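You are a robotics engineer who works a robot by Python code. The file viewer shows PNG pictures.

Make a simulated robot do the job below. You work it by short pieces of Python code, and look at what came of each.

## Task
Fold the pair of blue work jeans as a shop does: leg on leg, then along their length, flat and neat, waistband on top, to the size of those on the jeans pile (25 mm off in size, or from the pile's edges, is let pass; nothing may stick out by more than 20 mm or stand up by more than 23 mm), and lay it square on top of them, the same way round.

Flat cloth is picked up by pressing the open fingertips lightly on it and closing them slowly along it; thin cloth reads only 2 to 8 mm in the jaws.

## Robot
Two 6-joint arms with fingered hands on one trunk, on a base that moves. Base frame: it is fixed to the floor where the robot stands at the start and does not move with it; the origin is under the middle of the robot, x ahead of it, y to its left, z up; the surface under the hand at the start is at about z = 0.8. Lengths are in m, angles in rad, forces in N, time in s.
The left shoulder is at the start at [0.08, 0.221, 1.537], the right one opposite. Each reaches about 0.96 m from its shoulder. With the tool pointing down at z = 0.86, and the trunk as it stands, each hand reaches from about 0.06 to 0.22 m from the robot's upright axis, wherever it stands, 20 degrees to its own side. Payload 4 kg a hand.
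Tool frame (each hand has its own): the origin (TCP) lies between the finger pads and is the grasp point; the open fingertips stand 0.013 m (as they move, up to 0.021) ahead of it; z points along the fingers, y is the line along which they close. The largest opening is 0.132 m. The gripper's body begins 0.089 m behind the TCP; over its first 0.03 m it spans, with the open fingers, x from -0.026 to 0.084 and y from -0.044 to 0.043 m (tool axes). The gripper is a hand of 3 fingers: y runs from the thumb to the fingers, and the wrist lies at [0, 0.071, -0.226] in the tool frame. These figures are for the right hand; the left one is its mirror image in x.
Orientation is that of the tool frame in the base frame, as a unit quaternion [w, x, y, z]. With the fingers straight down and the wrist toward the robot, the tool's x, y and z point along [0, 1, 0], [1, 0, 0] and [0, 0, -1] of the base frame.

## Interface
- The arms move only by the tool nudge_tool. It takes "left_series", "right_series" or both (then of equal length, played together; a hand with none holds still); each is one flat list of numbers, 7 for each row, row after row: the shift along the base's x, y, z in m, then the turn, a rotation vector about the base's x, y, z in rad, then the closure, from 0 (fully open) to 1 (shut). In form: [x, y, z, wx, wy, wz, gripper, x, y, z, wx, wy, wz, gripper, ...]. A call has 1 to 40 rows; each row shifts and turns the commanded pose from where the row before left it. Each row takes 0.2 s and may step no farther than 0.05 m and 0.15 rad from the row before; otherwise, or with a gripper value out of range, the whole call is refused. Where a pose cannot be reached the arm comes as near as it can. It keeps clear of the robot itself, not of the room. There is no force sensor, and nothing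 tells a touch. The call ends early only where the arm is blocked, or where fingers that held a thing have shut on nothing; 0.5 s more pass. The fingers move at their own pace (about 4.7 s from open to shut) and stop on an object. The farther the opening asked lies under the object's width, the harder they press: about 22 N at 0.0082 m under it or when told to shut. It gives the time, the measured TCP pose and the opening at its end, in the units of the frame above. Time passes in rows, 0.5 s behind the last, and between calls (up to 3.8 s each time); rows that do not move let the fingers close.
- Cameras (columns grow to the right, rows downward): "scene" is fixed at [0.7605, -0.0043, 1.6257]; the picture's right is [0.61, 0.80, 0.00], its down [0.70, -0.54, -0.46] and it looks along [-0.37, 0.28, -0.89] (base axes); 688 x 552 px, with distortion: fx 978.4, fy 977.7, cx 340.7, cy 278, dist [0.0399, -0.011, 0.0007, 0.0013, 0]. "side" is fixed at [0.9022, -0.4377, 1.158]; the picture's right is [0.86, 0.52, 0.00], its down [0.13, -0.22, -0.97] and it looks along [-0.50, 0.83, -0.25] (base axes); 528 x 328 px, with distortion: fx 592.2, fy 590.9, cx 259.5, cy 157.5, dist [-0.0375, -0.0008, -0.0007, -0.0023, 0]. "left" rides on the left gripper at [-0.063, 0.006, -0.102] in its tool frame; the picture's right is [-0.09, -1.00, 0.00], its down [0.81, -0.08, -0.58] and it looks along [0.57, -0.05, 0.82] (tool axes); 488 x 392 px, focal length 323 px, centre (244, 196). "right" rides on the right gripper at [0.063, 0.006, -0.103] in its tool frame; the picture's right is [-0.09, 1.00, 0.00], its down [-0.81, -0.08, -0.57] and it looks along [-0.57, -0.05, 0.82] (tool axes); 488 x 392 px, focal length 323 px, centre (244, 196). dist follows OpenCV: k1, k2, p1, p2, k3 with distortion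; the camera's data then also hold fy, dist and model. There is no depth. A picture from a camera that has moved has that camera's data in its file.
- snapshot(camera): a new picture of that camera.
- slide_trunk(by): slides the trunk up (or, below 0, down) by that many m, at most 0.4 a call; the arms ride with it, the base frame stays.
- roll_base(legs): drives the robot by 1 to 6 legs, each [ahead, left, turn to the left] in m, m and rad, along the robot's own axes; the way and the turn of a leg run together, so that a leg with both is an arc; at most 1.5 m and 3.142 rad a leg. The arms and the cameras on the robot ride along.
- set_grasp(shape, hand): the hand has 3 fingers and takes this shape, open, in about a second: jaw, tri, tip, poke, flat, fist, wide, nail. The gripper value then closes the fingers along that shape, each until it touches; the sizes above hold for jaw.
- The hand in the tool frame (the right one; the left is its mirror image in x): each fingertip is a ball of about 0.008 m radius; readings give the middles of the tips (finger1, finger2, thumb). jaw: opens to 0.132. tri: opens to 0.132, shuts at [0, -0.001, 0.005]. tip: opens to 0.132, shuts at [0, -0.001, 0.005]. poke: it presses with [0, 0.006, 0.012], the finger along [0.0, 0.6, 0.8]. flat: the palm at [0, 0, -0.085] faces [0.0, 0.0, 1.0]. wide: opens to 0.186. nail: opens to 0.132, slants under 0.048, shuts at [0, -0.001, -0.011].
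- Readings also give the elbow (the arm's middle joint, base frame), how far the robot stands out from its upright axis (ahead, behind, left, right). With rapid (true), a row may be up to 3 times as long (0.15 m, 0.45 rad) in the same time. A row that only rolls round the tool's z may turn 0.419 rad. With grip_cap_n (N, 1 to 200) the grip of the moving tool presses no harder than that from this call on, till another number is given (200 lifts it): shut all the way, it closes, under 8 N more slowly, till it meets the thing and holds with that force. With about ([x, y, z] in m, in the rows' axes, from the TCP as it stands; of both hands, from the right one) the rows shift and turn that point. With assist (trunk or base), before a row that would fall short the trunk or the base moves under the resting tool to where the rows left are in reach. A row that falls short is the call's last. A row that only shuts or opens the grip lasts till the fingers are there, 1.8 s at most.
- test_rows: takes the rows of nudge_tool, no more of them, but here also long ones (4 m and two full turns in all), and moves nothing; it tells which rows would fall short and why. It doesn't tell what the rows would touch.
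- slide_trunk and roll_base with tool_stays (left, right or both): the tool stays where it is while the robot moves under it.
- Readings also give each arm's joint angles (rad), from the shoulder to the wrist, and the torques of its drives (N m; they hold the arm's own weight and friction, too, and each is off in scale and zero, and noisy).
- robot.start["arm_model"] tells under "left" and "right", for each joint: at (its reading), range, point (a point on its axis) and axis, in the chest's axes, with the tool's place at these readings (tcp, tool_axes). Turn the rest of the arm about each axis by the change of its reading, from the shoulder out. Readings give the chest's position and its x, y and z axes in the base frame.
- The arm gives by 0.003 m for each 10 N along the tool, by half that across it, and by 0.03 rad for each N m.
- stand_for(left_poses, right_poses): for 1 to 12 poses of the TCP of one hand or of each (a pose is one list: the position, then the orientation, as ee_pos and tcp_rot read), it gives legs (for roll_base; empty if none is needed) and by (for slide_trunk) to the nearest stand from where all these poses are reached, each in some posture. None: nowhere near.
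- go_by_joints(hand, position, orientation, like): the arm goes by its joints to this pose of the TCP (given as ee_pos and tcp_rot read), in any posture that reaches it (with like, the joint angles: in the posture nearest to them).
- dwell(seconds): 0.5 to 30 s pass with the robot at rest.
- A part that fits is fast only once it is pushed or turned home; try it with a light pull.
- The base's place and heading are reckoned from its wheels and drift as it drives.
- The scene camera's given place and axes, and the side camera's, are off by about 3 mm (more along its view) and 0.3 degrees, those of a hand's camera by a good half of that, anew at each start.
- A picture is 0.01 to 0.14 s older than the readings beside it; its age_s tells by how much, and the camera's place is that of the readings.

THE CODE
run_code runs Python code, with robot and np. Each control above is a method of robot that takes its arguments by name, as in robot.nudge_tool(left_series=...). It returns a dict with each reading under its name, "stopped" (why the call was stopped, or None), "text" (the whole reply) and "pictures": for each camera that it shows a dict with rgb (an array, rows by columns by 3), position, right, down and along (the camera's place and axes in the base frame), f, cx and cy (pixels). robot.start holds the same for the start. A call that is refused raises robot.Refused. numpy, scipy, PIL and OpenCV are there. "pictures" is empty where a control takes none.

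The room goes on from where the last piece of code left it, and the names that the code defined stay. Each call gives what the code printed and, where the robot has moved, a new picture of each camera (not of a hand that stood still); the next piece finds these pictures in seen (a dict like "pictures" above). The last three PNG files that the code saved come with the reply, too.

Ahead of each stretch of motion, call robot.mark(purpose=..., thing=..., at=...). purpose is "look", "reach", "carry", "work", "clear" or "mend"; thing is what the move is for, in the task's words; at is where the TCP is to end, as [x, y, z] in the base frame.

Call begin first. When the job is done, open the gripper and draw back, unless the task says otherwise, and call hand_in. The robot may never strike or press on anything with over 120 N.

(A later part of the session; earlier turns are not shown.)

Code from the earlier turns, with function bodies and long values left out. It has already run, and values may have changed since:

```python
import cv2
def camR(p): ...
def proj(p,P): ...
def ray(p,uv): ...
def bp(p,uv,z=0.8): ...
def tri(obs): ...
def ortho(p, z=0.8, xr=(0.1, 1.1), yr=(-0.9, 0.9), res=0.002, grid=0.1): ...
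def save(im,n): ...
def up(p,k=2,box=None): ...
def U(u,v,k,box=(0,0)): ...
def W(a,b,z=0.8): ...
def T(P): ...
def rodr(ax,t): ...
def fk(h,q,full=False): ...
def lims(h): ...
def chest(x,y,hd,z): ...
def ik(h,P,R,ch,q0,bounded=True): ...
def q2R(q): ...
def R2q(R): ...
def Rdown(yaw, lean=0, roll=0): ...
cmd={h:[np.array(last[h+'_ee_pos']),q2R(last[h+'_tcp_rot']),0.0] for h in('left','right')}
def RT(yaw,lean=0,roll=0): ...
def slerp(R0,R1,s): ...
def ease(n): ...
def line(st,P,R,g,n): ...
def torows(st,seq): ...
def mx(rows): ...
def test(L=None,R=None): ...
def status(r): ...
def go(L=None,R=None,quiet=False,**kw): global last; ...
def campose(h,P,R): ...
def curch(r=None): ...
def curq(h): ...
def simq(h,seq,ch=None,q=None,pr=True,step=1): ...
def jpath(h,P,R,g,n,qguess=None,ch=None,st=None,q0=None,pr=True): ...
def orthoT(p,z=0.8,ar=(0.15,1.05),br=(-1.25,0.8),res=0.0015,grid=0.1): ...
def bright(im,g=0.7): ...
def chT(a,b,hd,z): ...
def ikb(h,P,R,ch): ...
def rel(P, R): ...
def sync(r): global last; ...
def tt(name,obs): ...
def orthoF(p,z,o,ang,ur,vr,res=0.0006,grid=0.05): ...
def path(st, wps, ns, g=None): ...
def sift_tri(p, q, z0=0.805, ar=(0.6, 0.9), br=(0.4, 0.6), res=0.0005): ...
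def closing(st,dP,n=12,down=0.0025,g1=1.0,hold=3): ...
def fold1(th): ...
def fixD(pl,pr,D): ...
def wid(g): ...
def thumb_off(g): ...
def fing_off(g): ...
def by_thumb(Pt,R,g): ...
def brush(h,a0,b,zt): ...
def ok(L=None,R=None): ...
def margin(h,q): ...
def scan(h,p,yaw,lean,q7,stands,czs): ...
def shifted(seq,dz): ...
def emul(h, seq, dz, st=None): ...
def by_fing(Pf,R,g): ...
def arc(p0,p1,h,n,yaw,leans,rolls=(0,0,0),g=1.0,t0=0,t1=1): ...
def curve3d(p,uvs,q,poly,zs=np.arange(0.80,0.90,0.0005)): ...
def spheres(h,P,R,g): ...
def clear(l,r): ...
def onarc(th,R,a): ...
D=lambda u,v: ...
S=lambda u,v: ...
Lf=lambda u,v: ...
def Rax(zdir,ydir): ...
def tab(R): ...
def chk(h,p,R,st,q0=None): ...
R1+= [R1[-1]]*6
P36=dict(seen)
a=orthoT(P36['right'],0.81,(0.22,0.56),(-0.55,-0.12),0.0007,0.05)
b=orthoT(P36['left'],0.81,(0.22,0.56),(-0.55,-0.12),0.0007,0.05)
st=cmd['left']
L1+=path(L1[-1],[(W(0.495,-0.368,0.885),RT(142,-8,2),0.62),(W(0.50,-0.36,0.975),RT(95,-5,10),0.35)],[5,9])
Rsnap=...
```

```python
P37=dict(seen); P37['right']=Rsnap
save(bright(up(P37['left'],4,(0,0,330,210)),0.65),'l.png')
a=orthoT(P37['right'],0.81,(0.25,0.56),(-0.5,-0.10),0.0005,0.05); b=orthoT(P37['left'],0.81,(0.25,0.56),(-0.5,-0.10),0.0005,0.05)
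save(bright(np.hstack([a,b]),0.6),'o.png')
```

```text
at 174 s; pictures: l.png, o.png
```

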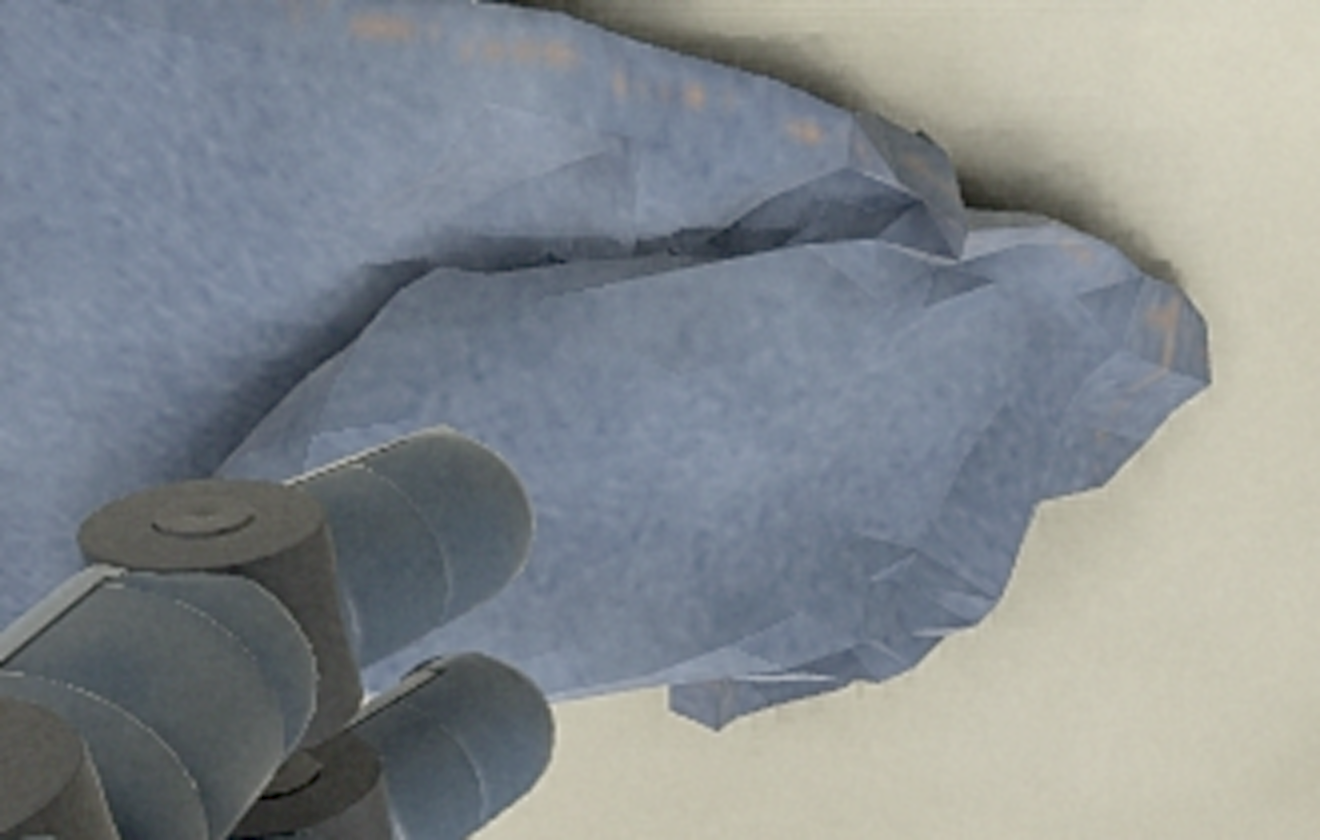

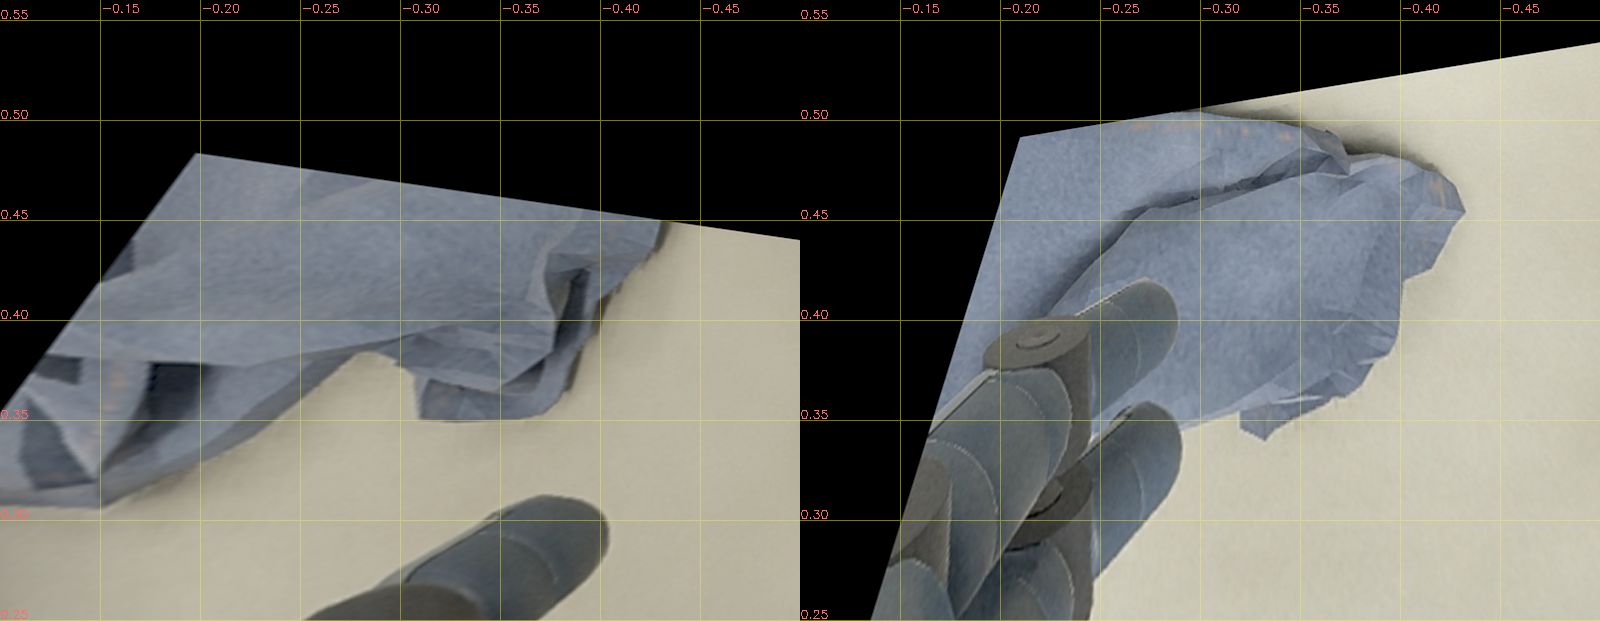

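```python
l,r_=P37['left'],P37['right']
Lf=lambda u,v:U(u,v,4); Rf=lambda u,v:U(u,v,6)
tt('c1',[(l,Lf(718,730)),(r_,Rf(640,728))]); tt('c1b',[(l,Lf(718,730)),(r_,Rf(575,720))]); tt('c2',[(l,Lf(668,710)),(r_,Rf(575,720))])
tt('c3',[(l,Lf(878,683)),(r_,Rf(805,708))]); tt('c4',[(l,Lf(915,665)),(r_,Rf(828,655))]);tt('c4b',[(l,Lf(915,665)),(r_,Rf(697,637))])
tt('c5',[(l,Lf(980,625)),(r_,Rf(776,515))]); tt('c6',[(l,Lf(1035,505)),(r_,Rf(700,180))]); tt('c7',[(l,Lf(1105,487)),(r_,Rf(947,120))])
zs=np.arange(0.80,0.88,0.0005)
print(curve3d(l,[Lf(*x) for x in [(668,710),(718,730),(800,700),(878,683),(915,665),(980,625),(1015,560),(1035,505),(1105,487)]],r_,[Rf(*x) for x in [(575,720),(640,728),(805,708),(828,655),(835,500),(845,345),(947,120)]],zs))
print(curve3d(l,[Lf(*x) for x in [(560,700),(660,685),(780,678),(915,665),(980,625),(1015,560),(1035,505)]],r_,[Rf(*x) for x in [(270,580),(450,515),(490,565),(540,600),(697,637),(776,515),(760,420),(700,290),(700,180)]],zs))
print(T(np.array(l['position'])),T(np.array(r_['position'])))
```

```text
c1 [ 0.3488 -0.3337  0.816 ] [[1.1, -2.0], [-1.3, 1.7]]
c1b [ 0.3542 -0.3329  0.8255] [[-0.2, 0.4], [0.2, -0.3]]
c2 [ 0.3521 -0.3202  0.8168] [[0.0, -0.0], [0.0, 0.0]]
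c3 [ 0.3551 -0.3718  0.8067] [[-1.2, 2.4], [1.5, -2.3]]
c4 [ 0.3638 -0.3805  0.8077] [[-1.0, 2.0], [1.2, -1.9]]
c4b [ 0.3734 -0.3764  0.826 ] [[-3.1, 6.3], [3.7, -6.1]]
c5 [ 0.3881 -0.3915  0.8215] [[-1.7, 3.0], [1.8, -3.1]]
c6 [ 0.4312 -0.3966  0.8296] [[-0.0, 0.1], [0.0, -0.1]]
c7 [ 0.4313 -0.4195  0.8081] [[4.6, -5.9], [-3.4, 7.3]]
[[ 0.3522 -0.3202  0.817   0.2005  0.003 ]
 [ 0.3533 -0.333   0.824   0.0834  0.0035]
 [ 0.3514 -0.353   0.808   0.0597  0.0025]
 [ 0.3579 -0.3727  0.806   0.145   0.002 ]
 [ 0.3672 -0.381   0.8085  0.0437  0.0015]
 [ 0.3866 -0.394   0.8145  0.2872  0.002 ]
 [ 0.4051 -0.3992  0.8125  0.2701  0.002 ]
 [ 0.4166 -0.4022  0.806   0.2754  0.002 ]
 [ 0.4259 -0.4163  0.81    0.1771  0.0015]]
[[ 0.3821 -0.3003  0.8495  0.21    0.0025]
 [ 0.3863 -0.3209  0.8465  0.2481  0.002 ]
 [ 0.3703 -0.347   0.822   0.127   0.005 ]
 [ 0.3783 -0.3789  0.822   0.2698  0.002 ]
 [ 0.3938 -0.392   0.824   0.2027  0.002 ]
 [ 0.4185 -0.3946  0.832   0.1911  0.002 ]
 [ 0.4312 -0.3966  0.8295  0.2228  0.0015]]
[ 0.5771 -0.3408  1.0634] [ 0.3998 -0.64    1.0461]
at 174 s; pictures: none, as the robot has not moved
```

```python
Rg=RT(216,-3,0); g0=0.62
th=W(0.386,-0.343,0.8135)
pin=by_thumb(th,Rg,g0); print(T(pin[0]), T(pin[0]+Rg@fing_off(g0)))
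R1=path(cmd['right'],[(W(0.345,-0.45,0.90),RT(240,-12,6),0.6),(pin[0]+[0,0,0.05],Rg,g0)],[7,7])
print([round(clear(cmd['left'],x),3) for x in R1+[pin]][::2]); simq('right',R1+[pin],step=4)
if ok(R=R1):
    robot.mark(purpose='reach',thing='outer hem corner of the jeans leg',at=list(pin[0]))
    r=go(R=R1)
```

```text
[ 0.3583 -0.3631  0.8157] [ 0.3318 -0.3823  0.809 ]
[np.float64(0.148), np.float64(0.135), np.float64(0.121), np.float64(0.113), np.float64(0.097), np.float64(0.082), np.float64(0.074), np.float64(0.086)]
0 [ 0.47 -0.05  1.71  1.17 -1.82  1.37] 0.0000
4 [ 0.15 -0.23  1.86  0.95 -1.32  1.68] 0.0000
8 [-0.18 -0.22  1.83  0.62 -0.97  2.19] 0.0000
12 [-0.38 -0.13  1.72  0.27 -0.86  2.74] 0.0000
14 [-0.42 -0.08  1.52  0.22 -0.71  2.82] 0.0000
R 14 (np.float64(0.0232), np.float64(0.081))
every row is in reach
t 177.0 stopped None base [-0.0263, -0.3429, 0.216] chest [-0.0246, -0.3423, 1.4993]
left abz [ 0.4997 -0.3611  0.9741] err [-0.0003 -0.0011 -0.0009] rot [-0.002 -0.001  0.   ] w 0.0868 q [-0.284, 0.546, 0.0, 1.112, 0.787, -1.496, 2.002] 
   tq [-0.56, 16.94, -0.15, 6.68, 0.49, -0.09, -0.08] tips [[-0.012, 0.0496, 0.0041], [0.012, 0.051, 0.0063], [-0.0002, -0.051, 0.005]]
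right abz [ 0.3582 -0.3634  0.8659] err [-0.0001 -0.0003  0.0002] rot [-0.003 -0.     0.002] w 0.0511 q [-0.419, -0.11, 0.0, 1.693, 0.185, -0.85, 2.862] 
   tq [-0.25, 11.64, -0.73, 8.51, -0.19, 0.54, -0.07] tips [[0.0124, 0.0329, 0.0045], [-0.0121, 0.0327, 0.0045], [-0.0008, -0.0351, 0.0039]]
at 177 s; pictures: scene, right, side
```

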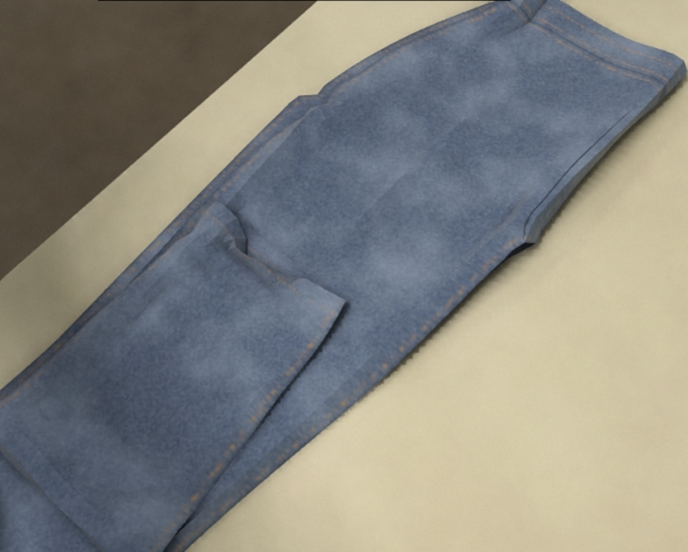

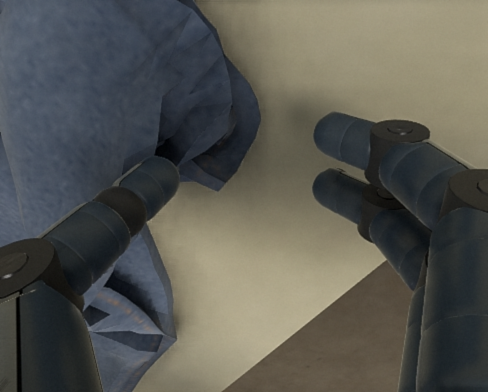

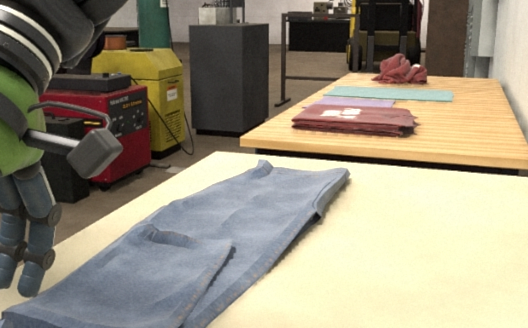

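```python
P38=dict(seen)
def overlay(p,pts,k=3,box=(0,0,488,392),g=0.55):
    im=bright(up(p,k,box),g).copy()
    for X,c in pts:
        u,v=proj(p,X)[0]; d=np.linalg.norm(X-np.array(p['position']))
        cv2.circle(im,(int((u-box[0]+.5)*k),int((v-box[1]+.5)*k)),int(0.008/d*p['f']*k),c,2)
    return im
def tipsof(pose,h='right'):
    P,R,g=pose; f=fing_off(g)
    return [(P+R@thumb_off(g),(255,0,0)),(P+R@(f+[0.012,0,0]),(0,255,0)),(P+R@(f-[0.012,0,0]),(0,255,0))]
save(overlay(P38['right'],tipsof(pin),3,(0,0,400,392)),'r.png')
```

```text
at 177 s; pictures: r.png
```

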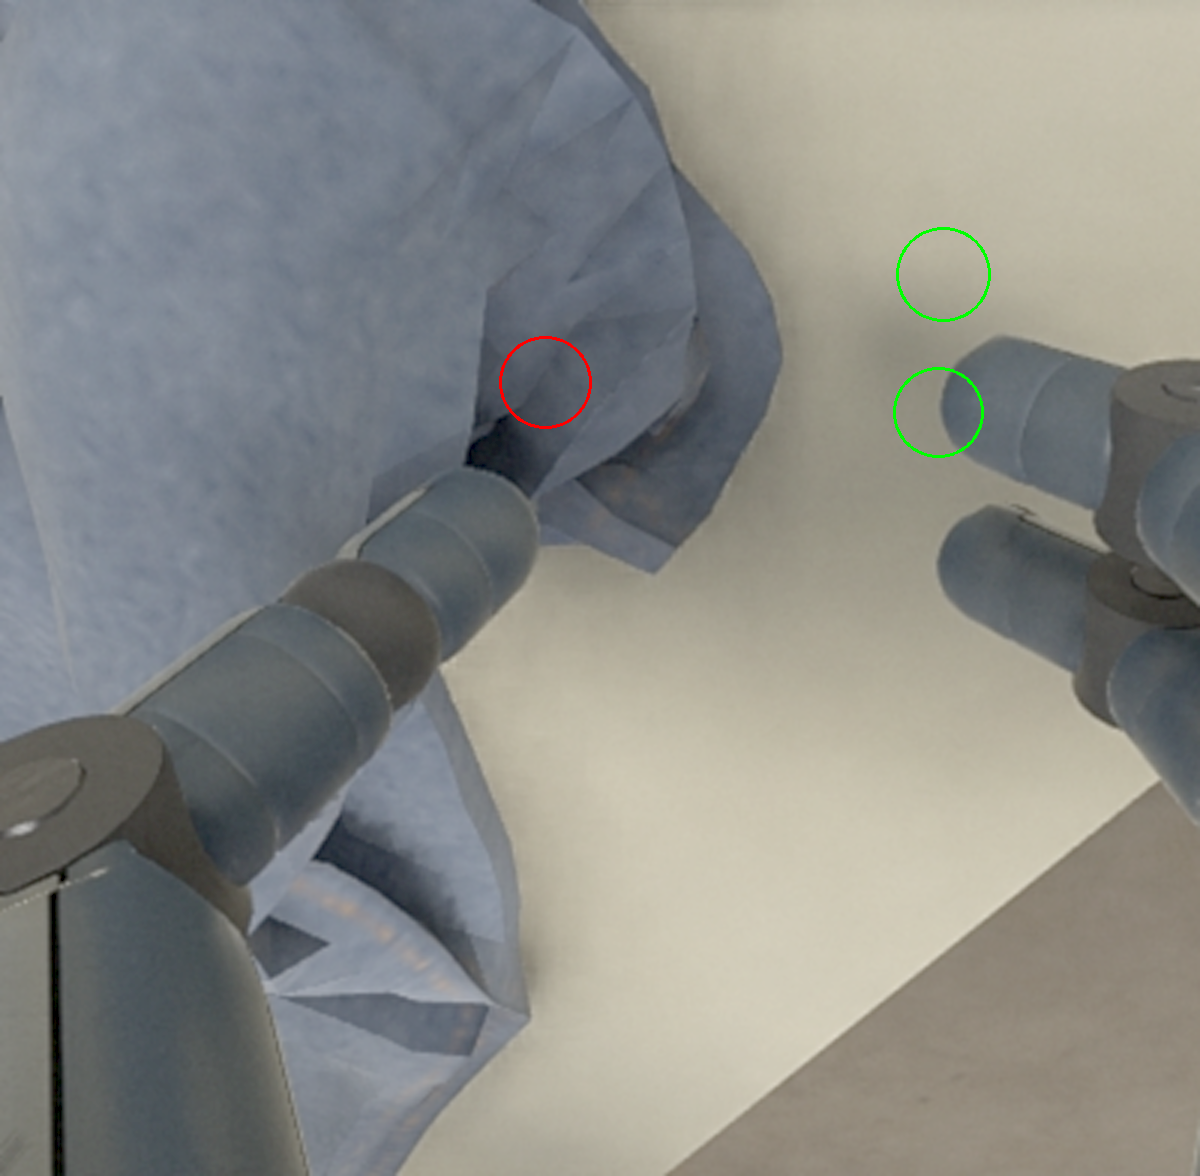

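```python
sh=-0.005*Rg[:,0]
pin=(pin[0]+sh+[0,0,0.0005],Rg,g0)
R1=line(cmd['right'],pin[0],Rg,g0,5)
end=by_thumb(pin[0]+Rg@thumb_off(g0)+0.004*Rg[:,1],Rg,1.0)[0]; end[2]=0.8125
R2=closing(R1[-1],end-(pin[0]-[0,0,0.002]),n=11,down=0.002,g1=1.0,hold=3)
print(T(R2[0][0]),T(R2[-1][0]))
if ok(R=R1+R2):
    r=go(R=R1+R2)
```

```text
[ 0.3554 -0.3591  0.8142] [ 0.3724 -0.3467  0.8125]
R 20 (np.float64(0.0127), np.float64(0.0))
every row is in reach
t 181.0 stopped None base [-0.0263, -0.3429, 0.216] chest [-0.0253, -0.3427, 1.4993]
left abz [ 0.4992 -0.3614  0.9745] err [-0.0008 -0.0014 -0.0005] rot [-0.002 -0.001  0.   ] w 0.0868 q [-0.284, 0.546, 0.0, 1.112, 0.787, -1.497, 2.002] 
   tq [-0.5, 17.7, 0.0, 6.4, 0.46, -0.05, -0.14] tips [[-0.012, 0.0496, 0.0041], [0.012, 0.051, 0.0063], [-0.0002, -0.051, 0.005]]
right abz [ 0.3724 -0.3477  0.8141] err [-0.     -0.001   0.0016] rot [-0.002 -0.003  0.002] w 0.0115 q [-0.443, -0.033, 0.0, 1.459, 0.192, -0.691, 2.854] 
   tq [-0.13, 10.95, -0.91, 6.08, -0.25, 0.44, -0.06] tips [[0.0118, 0.0087, 0.003], [-0.0119, 0.0083, 0.0027], [-0.0002, -0.0051, -0.0007]]
at 181 s; pictures: scene, right, side
```

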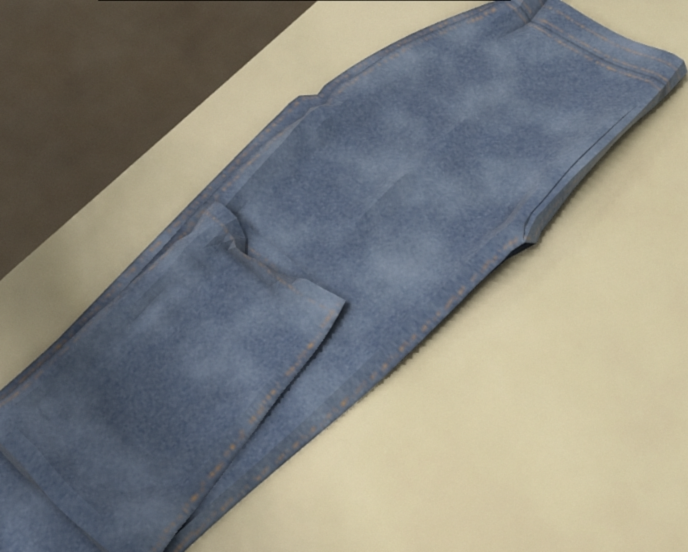

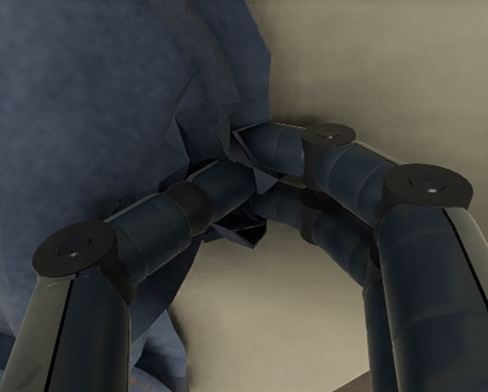

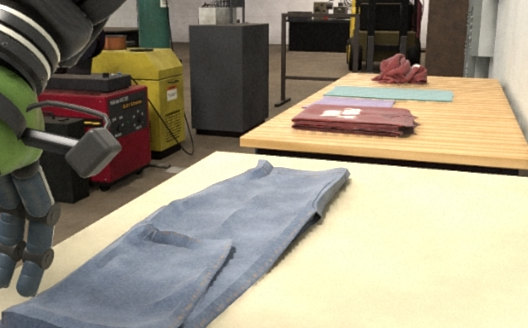

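```python
R1=path(cmd['right'],[(W(0.358,-0.356,0.845),RT(222,-8,3),1.0),(W(0.32,-0.385,0.855),RT(245,-14,8),1.0),(W(0.318,-0.415,0.842),RT(268,-18,10),1.0)],[4,6,6])
simq('right',R1,step=5)
if ok(R=R1):
    robot.mark(purpose='mend',thing='outer hem corner of the jeans leg',at=list(R1[-1][0]))
    r=go(R=R1); Lsnap=robot.snapshot(camera='left')['pictures']['left']; save(bright(up(Lsnap,3,(0,0,420,300)),0.65),'l.png')
```

```text
0 [-0.44 -0.05  1.5   0.22 -0.7   2.82] 0.0000
5 [-0.38 -0.19  1.69  0.48 -0.72  2.41] 0.0000
10 [-0.2  -0.27  1.74  0.88 -0.94  1.77] 0.0000
15 [-0.   -0.2   1.61  1.04 -1.32  1.35] 0.0000
R 16 (np.float64(0.011), np.float64(0.068))
every row is in reach
t 184.8 stopped None base [-0.0263, -0.3429, 0.216] chest [-0.0245, -0.3426, 1.4993]
left abz [ 0.4996 -0.3614  0.9743] err [-0.0004 -0.0014 -0.0007] rot [-0.002 -0.001  0.   ] w 0.0868 q [-0.284, 0.546, 0.0, 1.114, 0.787, -1.497, 2.004] 
   tq [-0.52, 17.01, -0.01, 6.75, 0.46, -0.11, -0.09] tips [[-0.012, 0.0496, 0.0041], [0.012, 0.051, 0.0063], [-0.0002, -0.051, 0.005]]
right abz [ 0.3182 -0.4158  0.841 ] err [ 0.0002 -0.0008 -0.001 ] rot [0.    0.001 0.001] w 0.0072 q [0.003, -0.204, 0.0, 1.613, 1.047, -1.325, 1.332] 
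   tq [0.54, 7.68, 0.4, 6.23, 0.33, -0.08, -0.09] tips [[0.0117, 0.0059, 0.0025], [-0.0126, 0.0063, 0.0031], [0.0, -0.0055, 0.0002]]
at 185 s; pictures: scene, right, side, l.png
```

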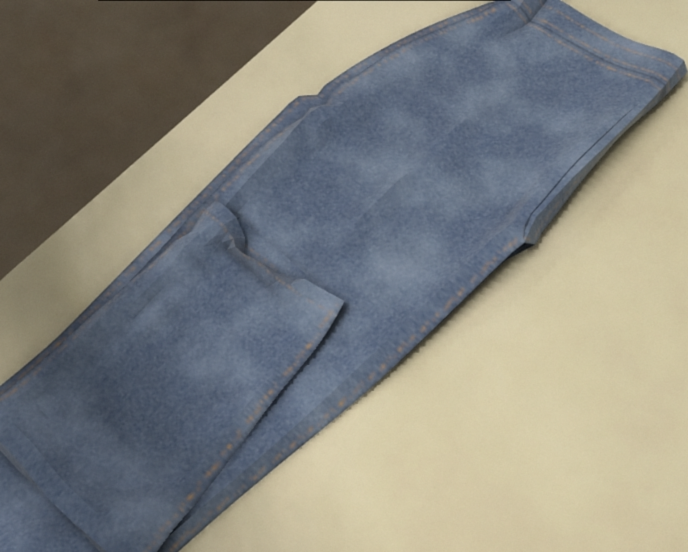

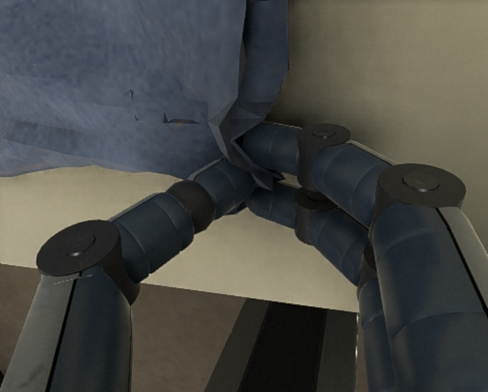

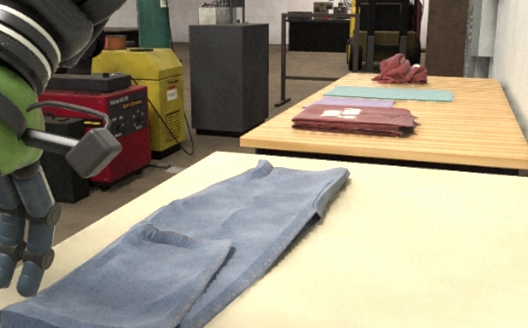

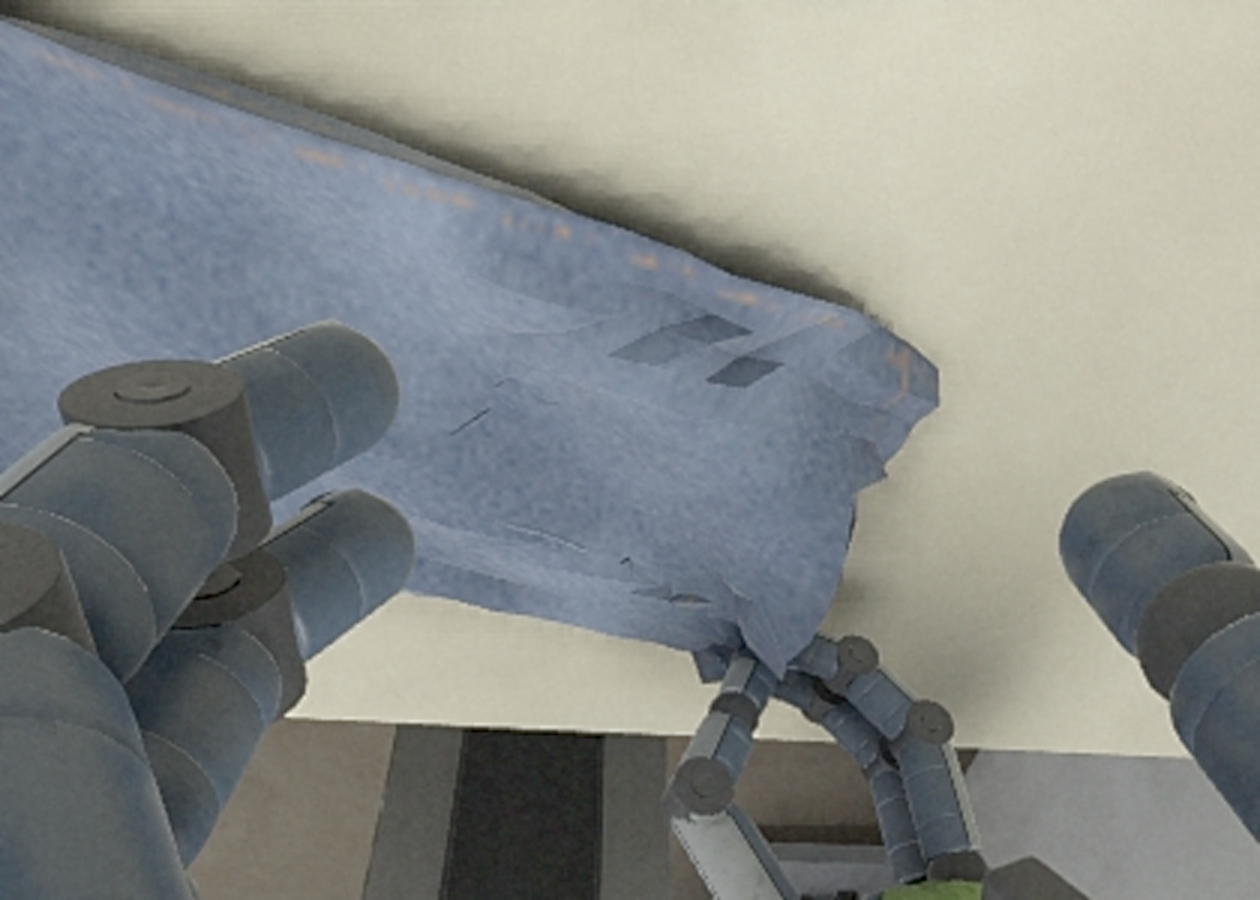

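```python
P39=dict(seen); P39['left']=Lsnap
a=orthoT(P39['right'],0.815,(0.25,0.56),(-0.5,-0.10),0.0005,0.05); b=orthoT(P39['left'],0.81,(0.25,0.56),(-0.5,-0.10),0.0005,0.05)
save(bright(np.hstack([a,b]),0.6),'o.png')
save(bright(up(P39['right'],3,(0,0,400,300)),0.55),'r.png')
save(np.vstack([orthoT(P38['scene'],0.812,(0.25,0.65),(-0.25,0.65),0.0008,0.05),orthoT(P39['scene'],0.812,(0.25,0.65),(-0.25,0.65),0.0008,0.05)]),'s.png')
```

```text
at 185 s; pictures: o.png, r.png, s.png
```

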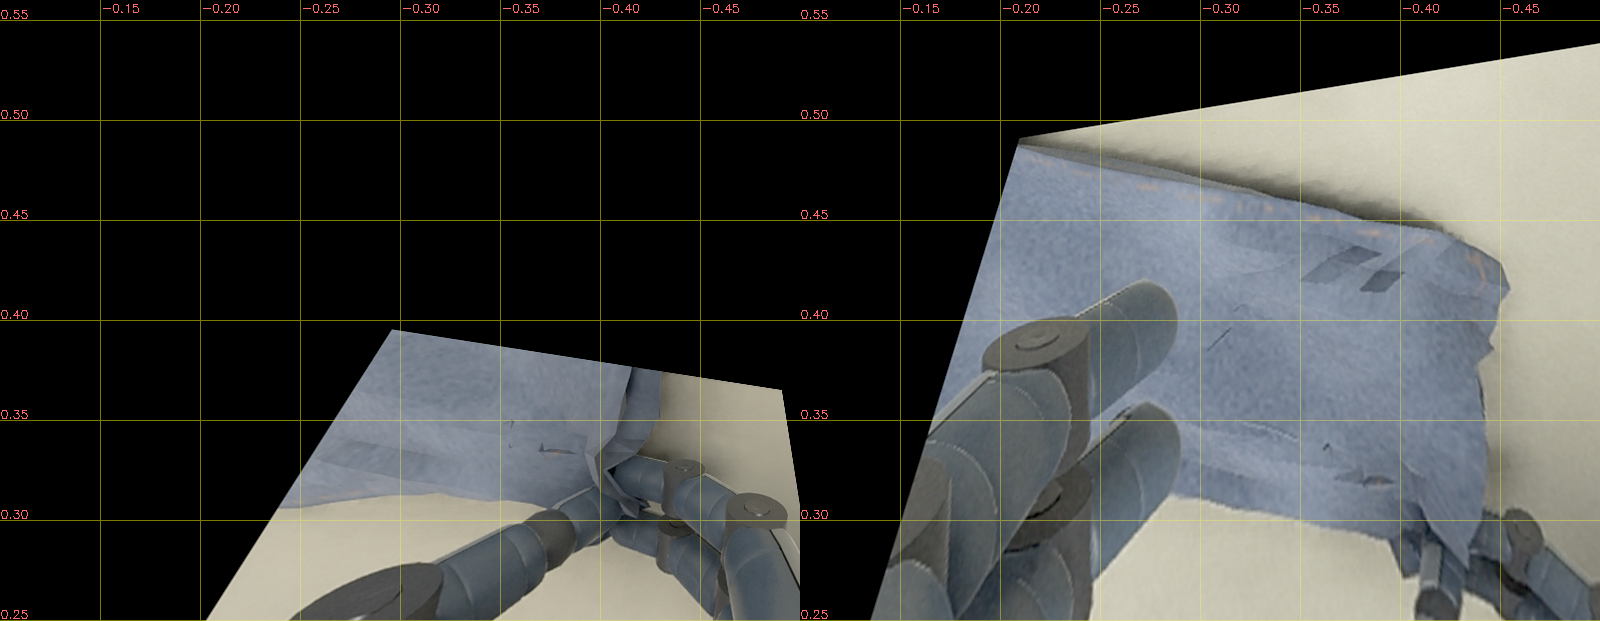

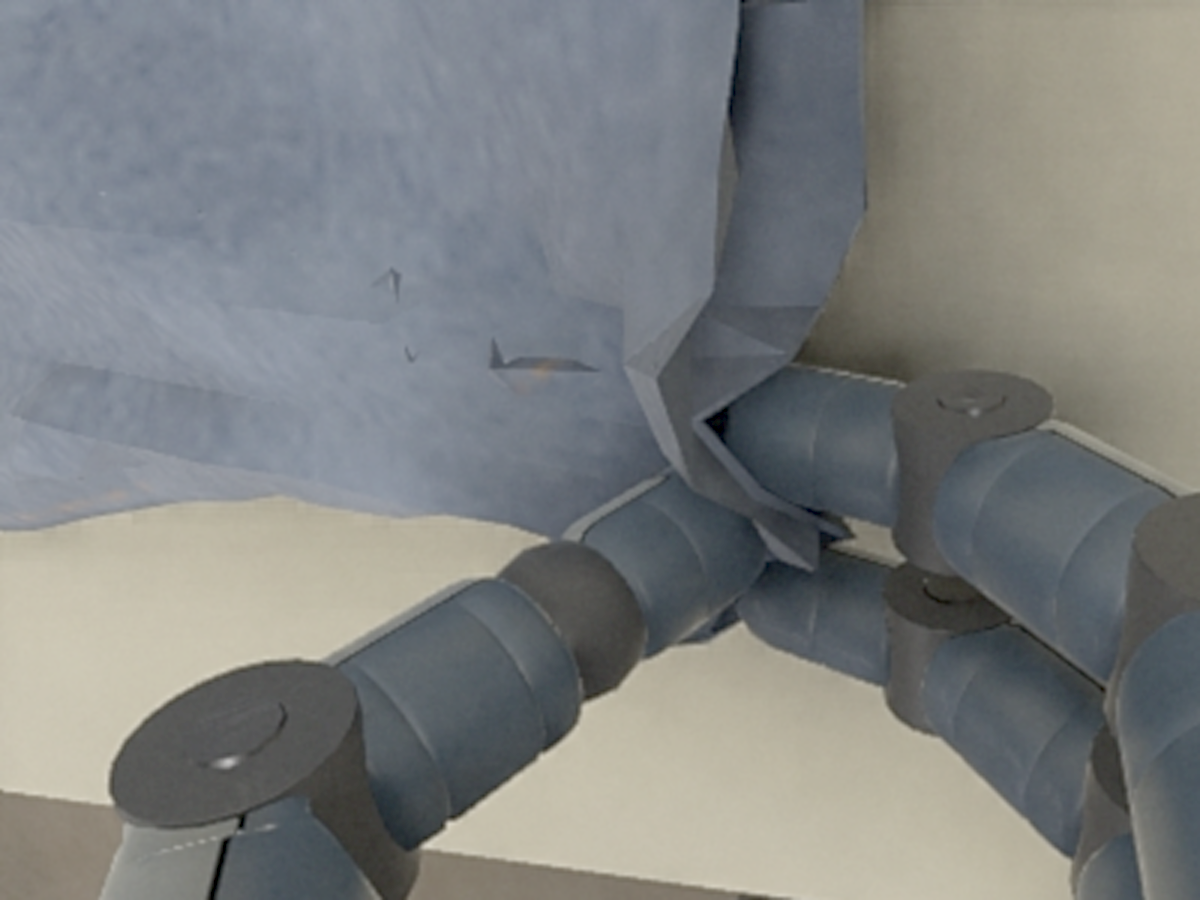

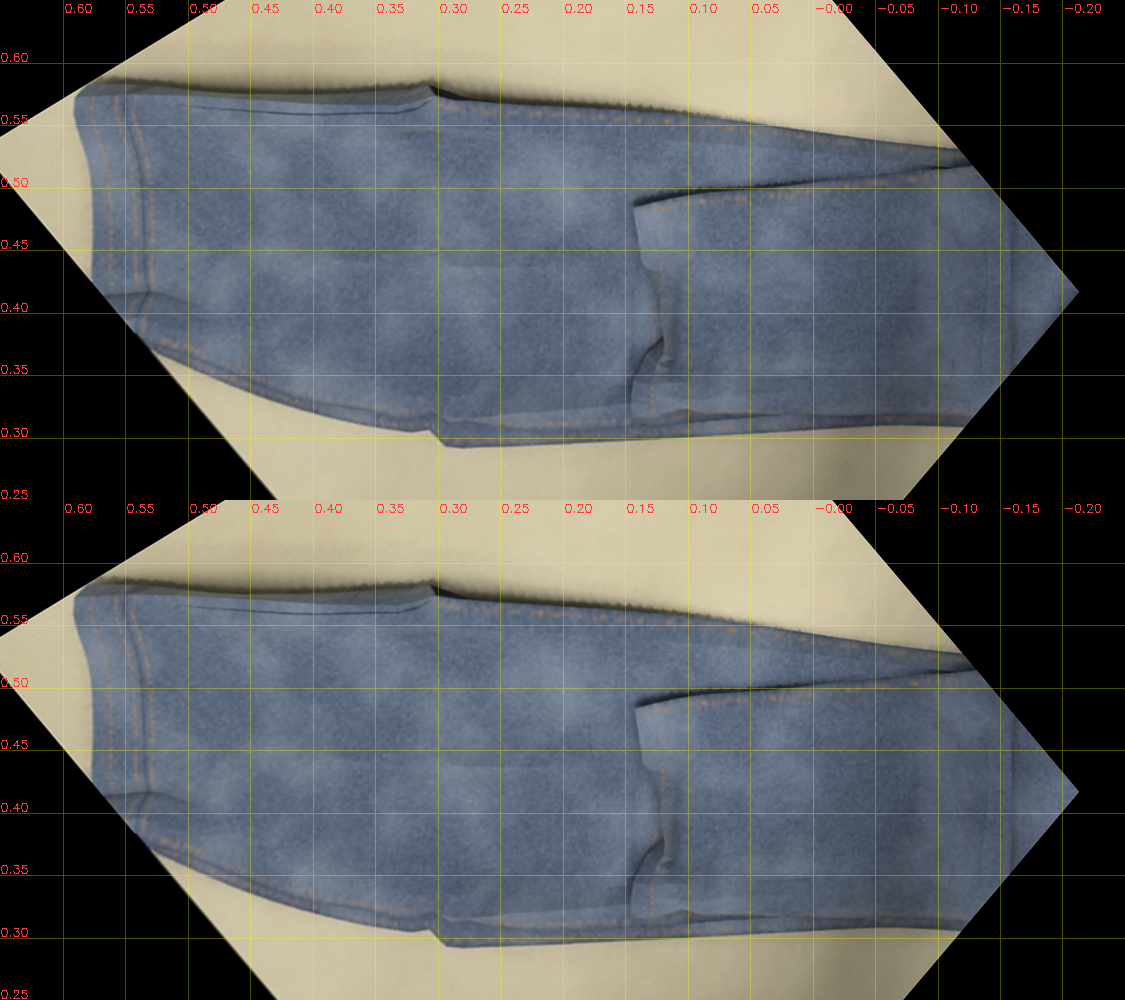

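```python
Rr2=(W(0.318,-0.415,0.83),RT(268,-15,24),1.0)
simq('right',line(cmd['right'],*Rr2,3),step=3)
for yaw,lean,roll in [(90,0,0),(80,0,-5),(90,-5,-5),(100,-3,-5),(75,-3,0)]:
    Rg=RT(yaw,lean,roll); pin=by_fing(W(0.423,-0.418,0.812),Rg,0.62)
    q,e=simq('left',line(cmd['left'],*pin,6),pr=False); print(yaw,lean,roll,T(pin[0]),q[-1].round(2),round(e,4),round(clear(pin,Rr2),3))
```

```text
0 [-0.02 -0.23  1.63  1.05 -1.25  1.29] 0.0000
2 [-0.07 -0.31  1.65  1.08 -1.04  1.13] 0.0000
90 0 0 [ 0.423 -0.451  0.817] [-0.55  0.48  0.79  0.72 -0.99  1.8 ] 0.0 -0.003
80 0 -5 [ 0.4168 -0.4505  0.817 ] [-0.56  0.43  0.87  0.72 -1.05  1.63] 0.0 -0.015
90 -5 -5 [ 0.4226 -0.4505  0.8198] [-0.54  0.38  0.93  0.79 -0.95  1.72] 0.0 -0.011
100 -3 -5 [ 0.4283 -0.4503  0.8187] [-0.56  0.37  0.95  0.67 -0.83  1.94] 0.0 -0.009
75 -3 0 [ 0.4145 -0.4496  0.8187] [-0.52  0.51  0.72  0.81 -1.16  1.52] 0.0 -0.001
at 185 s; pictures: none, as the robot has not moved
```

```python
for rr in [RT(268,-15,24),RT(262,-5,28)]:
  Rr2=(W(0.318,-0.415,0.83),rr,1.0)
  print(simq('right',line(cmd['right'],*Rr2,3),pr=False)[0][-1].round(2))
  for yaw,lean,roll in [(90,-3,8),(90,-3,14),(80,-3,8),(100,-3,10),(70,-3,6)]:
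    Rg=RT(yaw,lean,roll); pin=by_fing(W(0.425,-0.418,0.812),Rg,0.62)
    q,e=simq('left',line(cmd['left'],*pin,6),pr=False); print(yaw,lean,roll,T(pin[0]),q[-1].round(2),round(e,4),round(clear(pin,Rr2),3))
```

```text
[-0.07 -0.31  1.65  1.08 -1.04  1.13]
90 -3 8 [ 0.4257 -0.4507  0.8187] [-0.5   0.62  0.52  0.86 -1.04  1.7 ] 0.0 0.02
90 -3 14 [ 0.4262 -0.4507  0.8186] [-0.48  0.78  0.21  0.94 -1.01  1.6 ] 0.0076 0.034
80 -3 8 [ 0.42   -0.4504  0.8187] [-0.5   0.74  0.3   0.88 -1.09  1.49] 0.0 0.017
100 -3 10 [ 0.4315 -0.4501  0.8186] [-0.49  0.6   0.56  0.86 -0.96  1.85] 0.0 0.029
70 -3 6 [ 0.4143 -0.4489  0.8187] [-0.51  0.78  0.21  0.86 -1.14  1.33] 0.0 0.012
[-0.28 -0.36  1.71  0.8  -0.75  1.4 ]
90 -3 8 [ 0.4257 -0.4507  0.8187] [-0.5   0.62  0.52  0.86 -1.04  1.7 ] 0.0 0.029
90 -3 14 [ 0.4262 -0.4507  0.8186] [-0.48  0.78  0.21  0.94 -1.01  1.6 ] 0.0076 0.044
80 -3 8 [ 0.42   -0.4504  0.8187] [-0.5   0.74  0.3   0.88 -1.09  1.49] 0.0 0.024
100 -3 10 [ 0.4315 -0.4501  0.8186] [-0.49  0.6   0.56  0.86 -0.96  1.85] 0.0 0.039
70 -3 6 [ 0.4143 -0.4489  0.8187] [-0.51  0.78  0.21  0.86 -1.14  1.33] 0.0 0.017
at 185 s; pictures: none, as the robot has not moved
```

```python
Lg=RT(92,2,6); g0=0.62
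pinL=by_fing(W(0.425,-0.418,0.8105),Lg,g0); print(T(pinL[0]),T(pinL[0]+Lg@thumb_off(g0)))
Rr2=(W(0.318,-0.415,0.835),RT(266,-10,27),1.0)
L1=path(cmd['left'],[(W(0.455,-0.43,0.90),RT(92,0,8),0.55),(pinL[0]+[0,0,0.04],Lg,g0)],[6,5])
R1=line(cmd['right'],*Rr2,6); R1+=[R1[-1]]*5
simq('left',L1+[pinL],step=5); print([round(clear(x,y),3) for x,y in zip(L1+[pinL],R1+[Rr2])][1::2])
if ok(L1+[pinL],R1+[Rr2]):
    robot.mark(purpose='reach',thing='inner hem corner of the jeans leg',at=list(pinL[0]))
    r=go(L1,R1)
```

```text
[ 0.4267 -0.4512  0.8143] [ 0.4274 -0.485   0.8092]
0 [-0.31  0.55  1.07  0.77 -1.46  1.99] 0.0000
5 [-0.46  0.55  0.92  0.7  -1.28  1.97] 0.0000
10 [-0.54  0.52  0.83  0.67 -1.13  1.95] 0.0000
11 [-0.54  0.62  0.53  0.75 -0.98  1.8 ] 0.0000
[np.float64(0.104), np.float64(0.104), np.float64(0.084), np.float64(0.06), np.float64(0.04), np.float64(0.024)]
L 12 (np.float64(0.04), np.float64(0.018))
R 12 (np.float64(0.0015), np.float64(0.07))
every row is in reach
t 187.8 stopped None base [-0.0263, -0.3429, 0.216] chest [-0.0255, -0.3432, 1.4993]
left abz [ 0.4254 -0.4531  0.8538] err [-0.0012 -0.002  -0.0005] rot [0.    0.002 0.002] w 0.0497 q [-0.545, 0.517, 0.0, 0.838, 0.668, -1.124, 1.962] 
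   tq [-0.61, 16.3, 0.03, 6.0, 0.42, 0.02, -0.15] tips [[-0.0118, 0.0325, 0.0047], [0.0124, 0.0336, 0.0057], [-0.0001, -0.0344, 0.0039]]
right abz [ 0.3184 -0.4165  0.8344] err [ 0.0004 -0.0015 -0.0006] rot [-0.003  0.002 -0.   ] w 0.0072 q [-0.159, -0.354, 0.0, 1.7, 0.983, -0.897, 1.196] 
   tq [0.58, 4.54, -0.06, 7.53, 0.16, 0.31, -0.26] tips [[0.0117, 0.0059, 0.0025], [-0.0126, 0.0063, 0.0031], [0.0, -0.0055, 0.0002]]
at 188 s; pictures: scene, right, left, side
```

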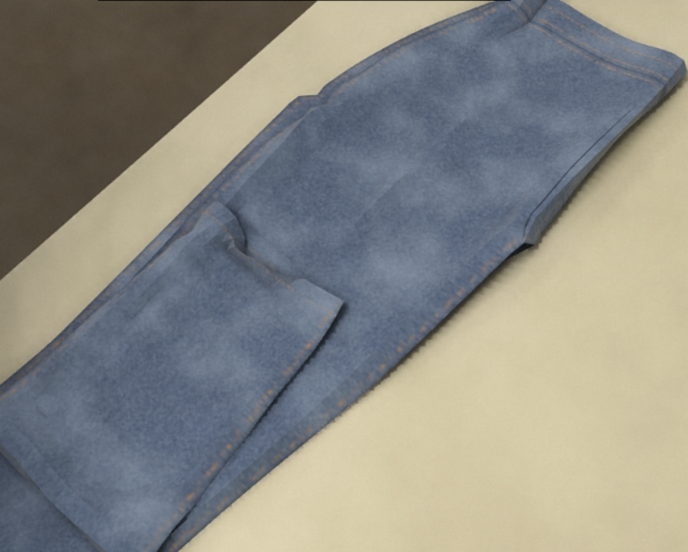

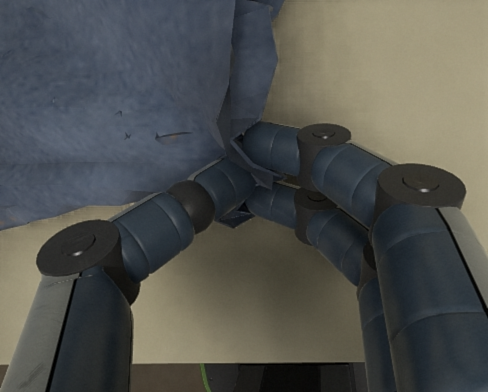

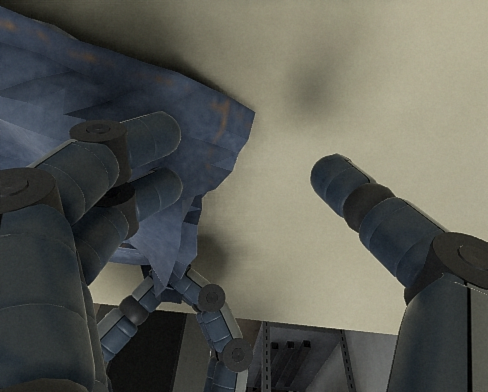

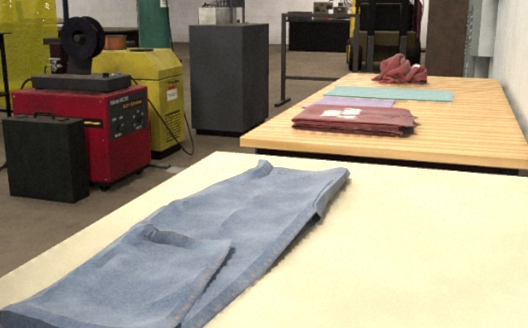

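```python
P40=dict(seen)
save(overlay(P40['left'],tipsof(pinL),3,(0,0,400,340)),'l.png')
save(bright(np.hstack([orthoT(P40['right'],0.81,(0.25,0.5),(-0.52,-0.27),0.0004,0.025),orthoT(P40['left'],0.808,(0.25,0.5),(-0.52,-0.27),0.0004,0.025)]),0.55),'o.png')
```

```text
at 188 s; pictures: l.png, o.png
```

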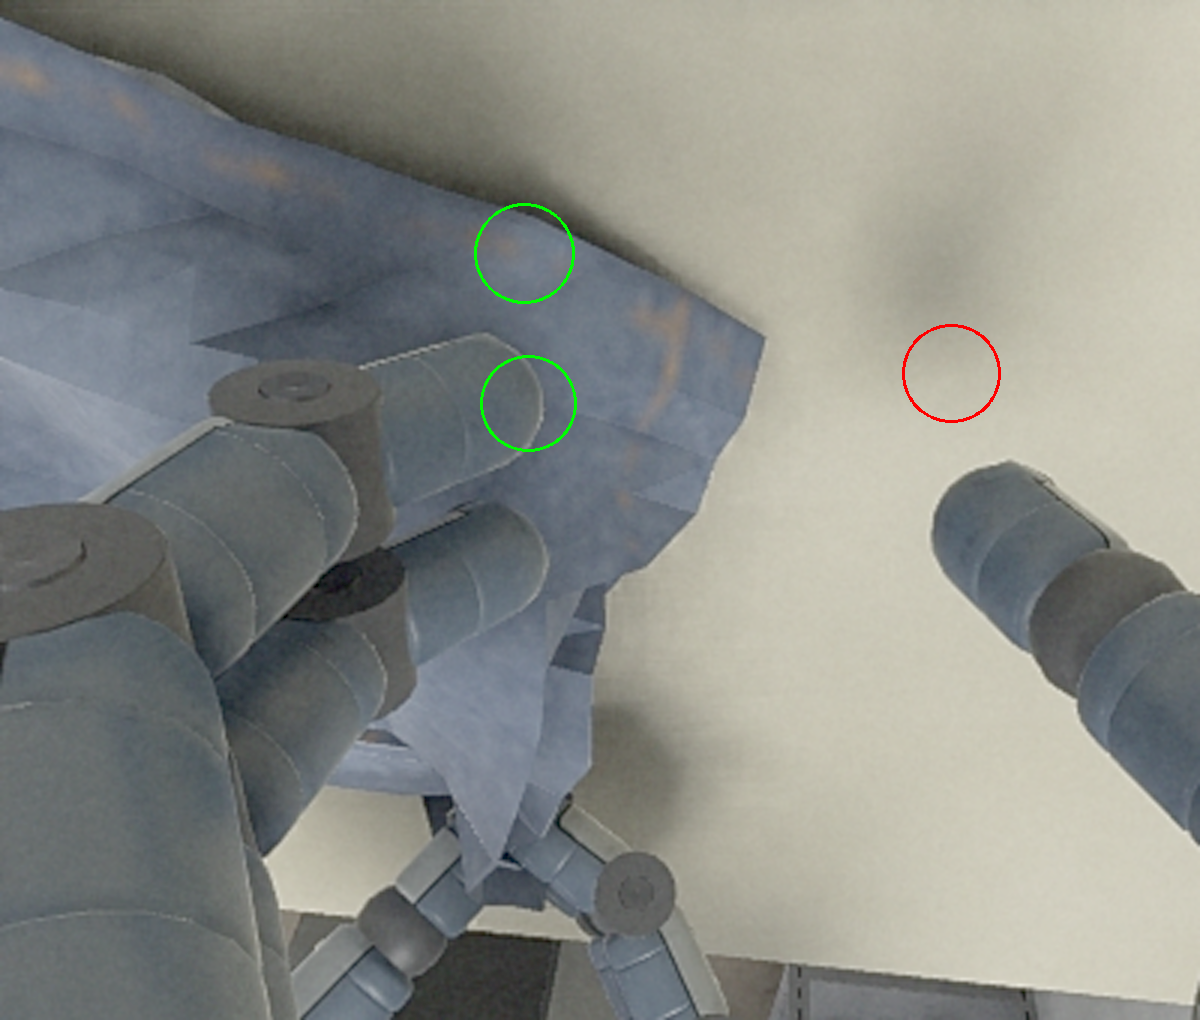

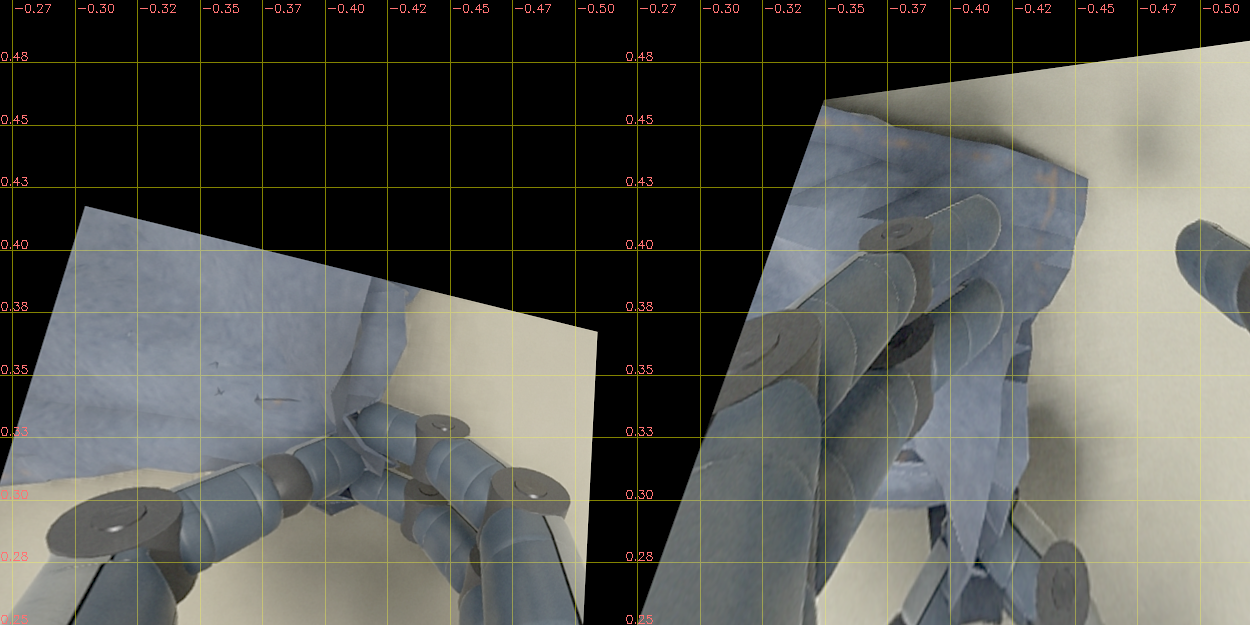

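```python
Lg=RT(88,2,7)
pinL=by_fing(W(0.419,-0.421,0.8105),Lg,g0)
L1=line(cmd['left'],*pinL,4)
end=by_fing(W(0.419,-0.424,0.8105),Lg,1.0)[0]; end[2]=0.8125
L2=closing(L1[-1],end-(pinL[0]-[0,0,0.001]),n=11,down=0.001,hold=3)
print(T(L2[0][0]),T(L2[-1][0]),round(clear(L2[0],cmd['right']),3))
if ok(L1+L2): r=go(L1+L2)
```

```text
[ 0.4185 -0.4542  0.8133] [ 0.4193 -0.4322  0.8125] 0.018
L 19 (np.float64(0.0124), np.float64(0.022))
every row is in reach
t 194.2 stopped None base [-0.0263, -0.343, 0.216] chest [-0.0261, -0.3434, 1.4994]
left abz [ 0.4194 -0.4344  0.813 ] err [ 0.0001 -0.0022  0.0005] rot [-0.002 -0.005 -0.005] w 0.0061 q [-0.515, 0.572, 0.0, 0.611, 0.742, -1.066, 1.754] 
   tq [-0.27, 15.05, 0.02, 3.83, -0.1, 0.08, -0.25] tips [[-0.0127, 0.0047, 0.0021], [0.0121, 0.0048, 0.002], [-0.0002, -0.0004, -0.0023]]
right abz [ 0.318 -0.416  0.835] err [-0.    -0.001  0.   ] rot [-0.001 -0.     0.   ] w 0.0072 q [-0.162, -0.354, 0.0, 1.7, 0.981, -0.895, 1.199] 
   tq [0.03, 3.75, -0.9, 8.08, 0.06, 0.31, -0.17] tips [[0.0117, 0.0059, 0.0025], [-0.0126, 0.0063, 0.0031], [0.0, -0.0055, 0.0002]]
at 194 s; pictures: scene, left, side
```

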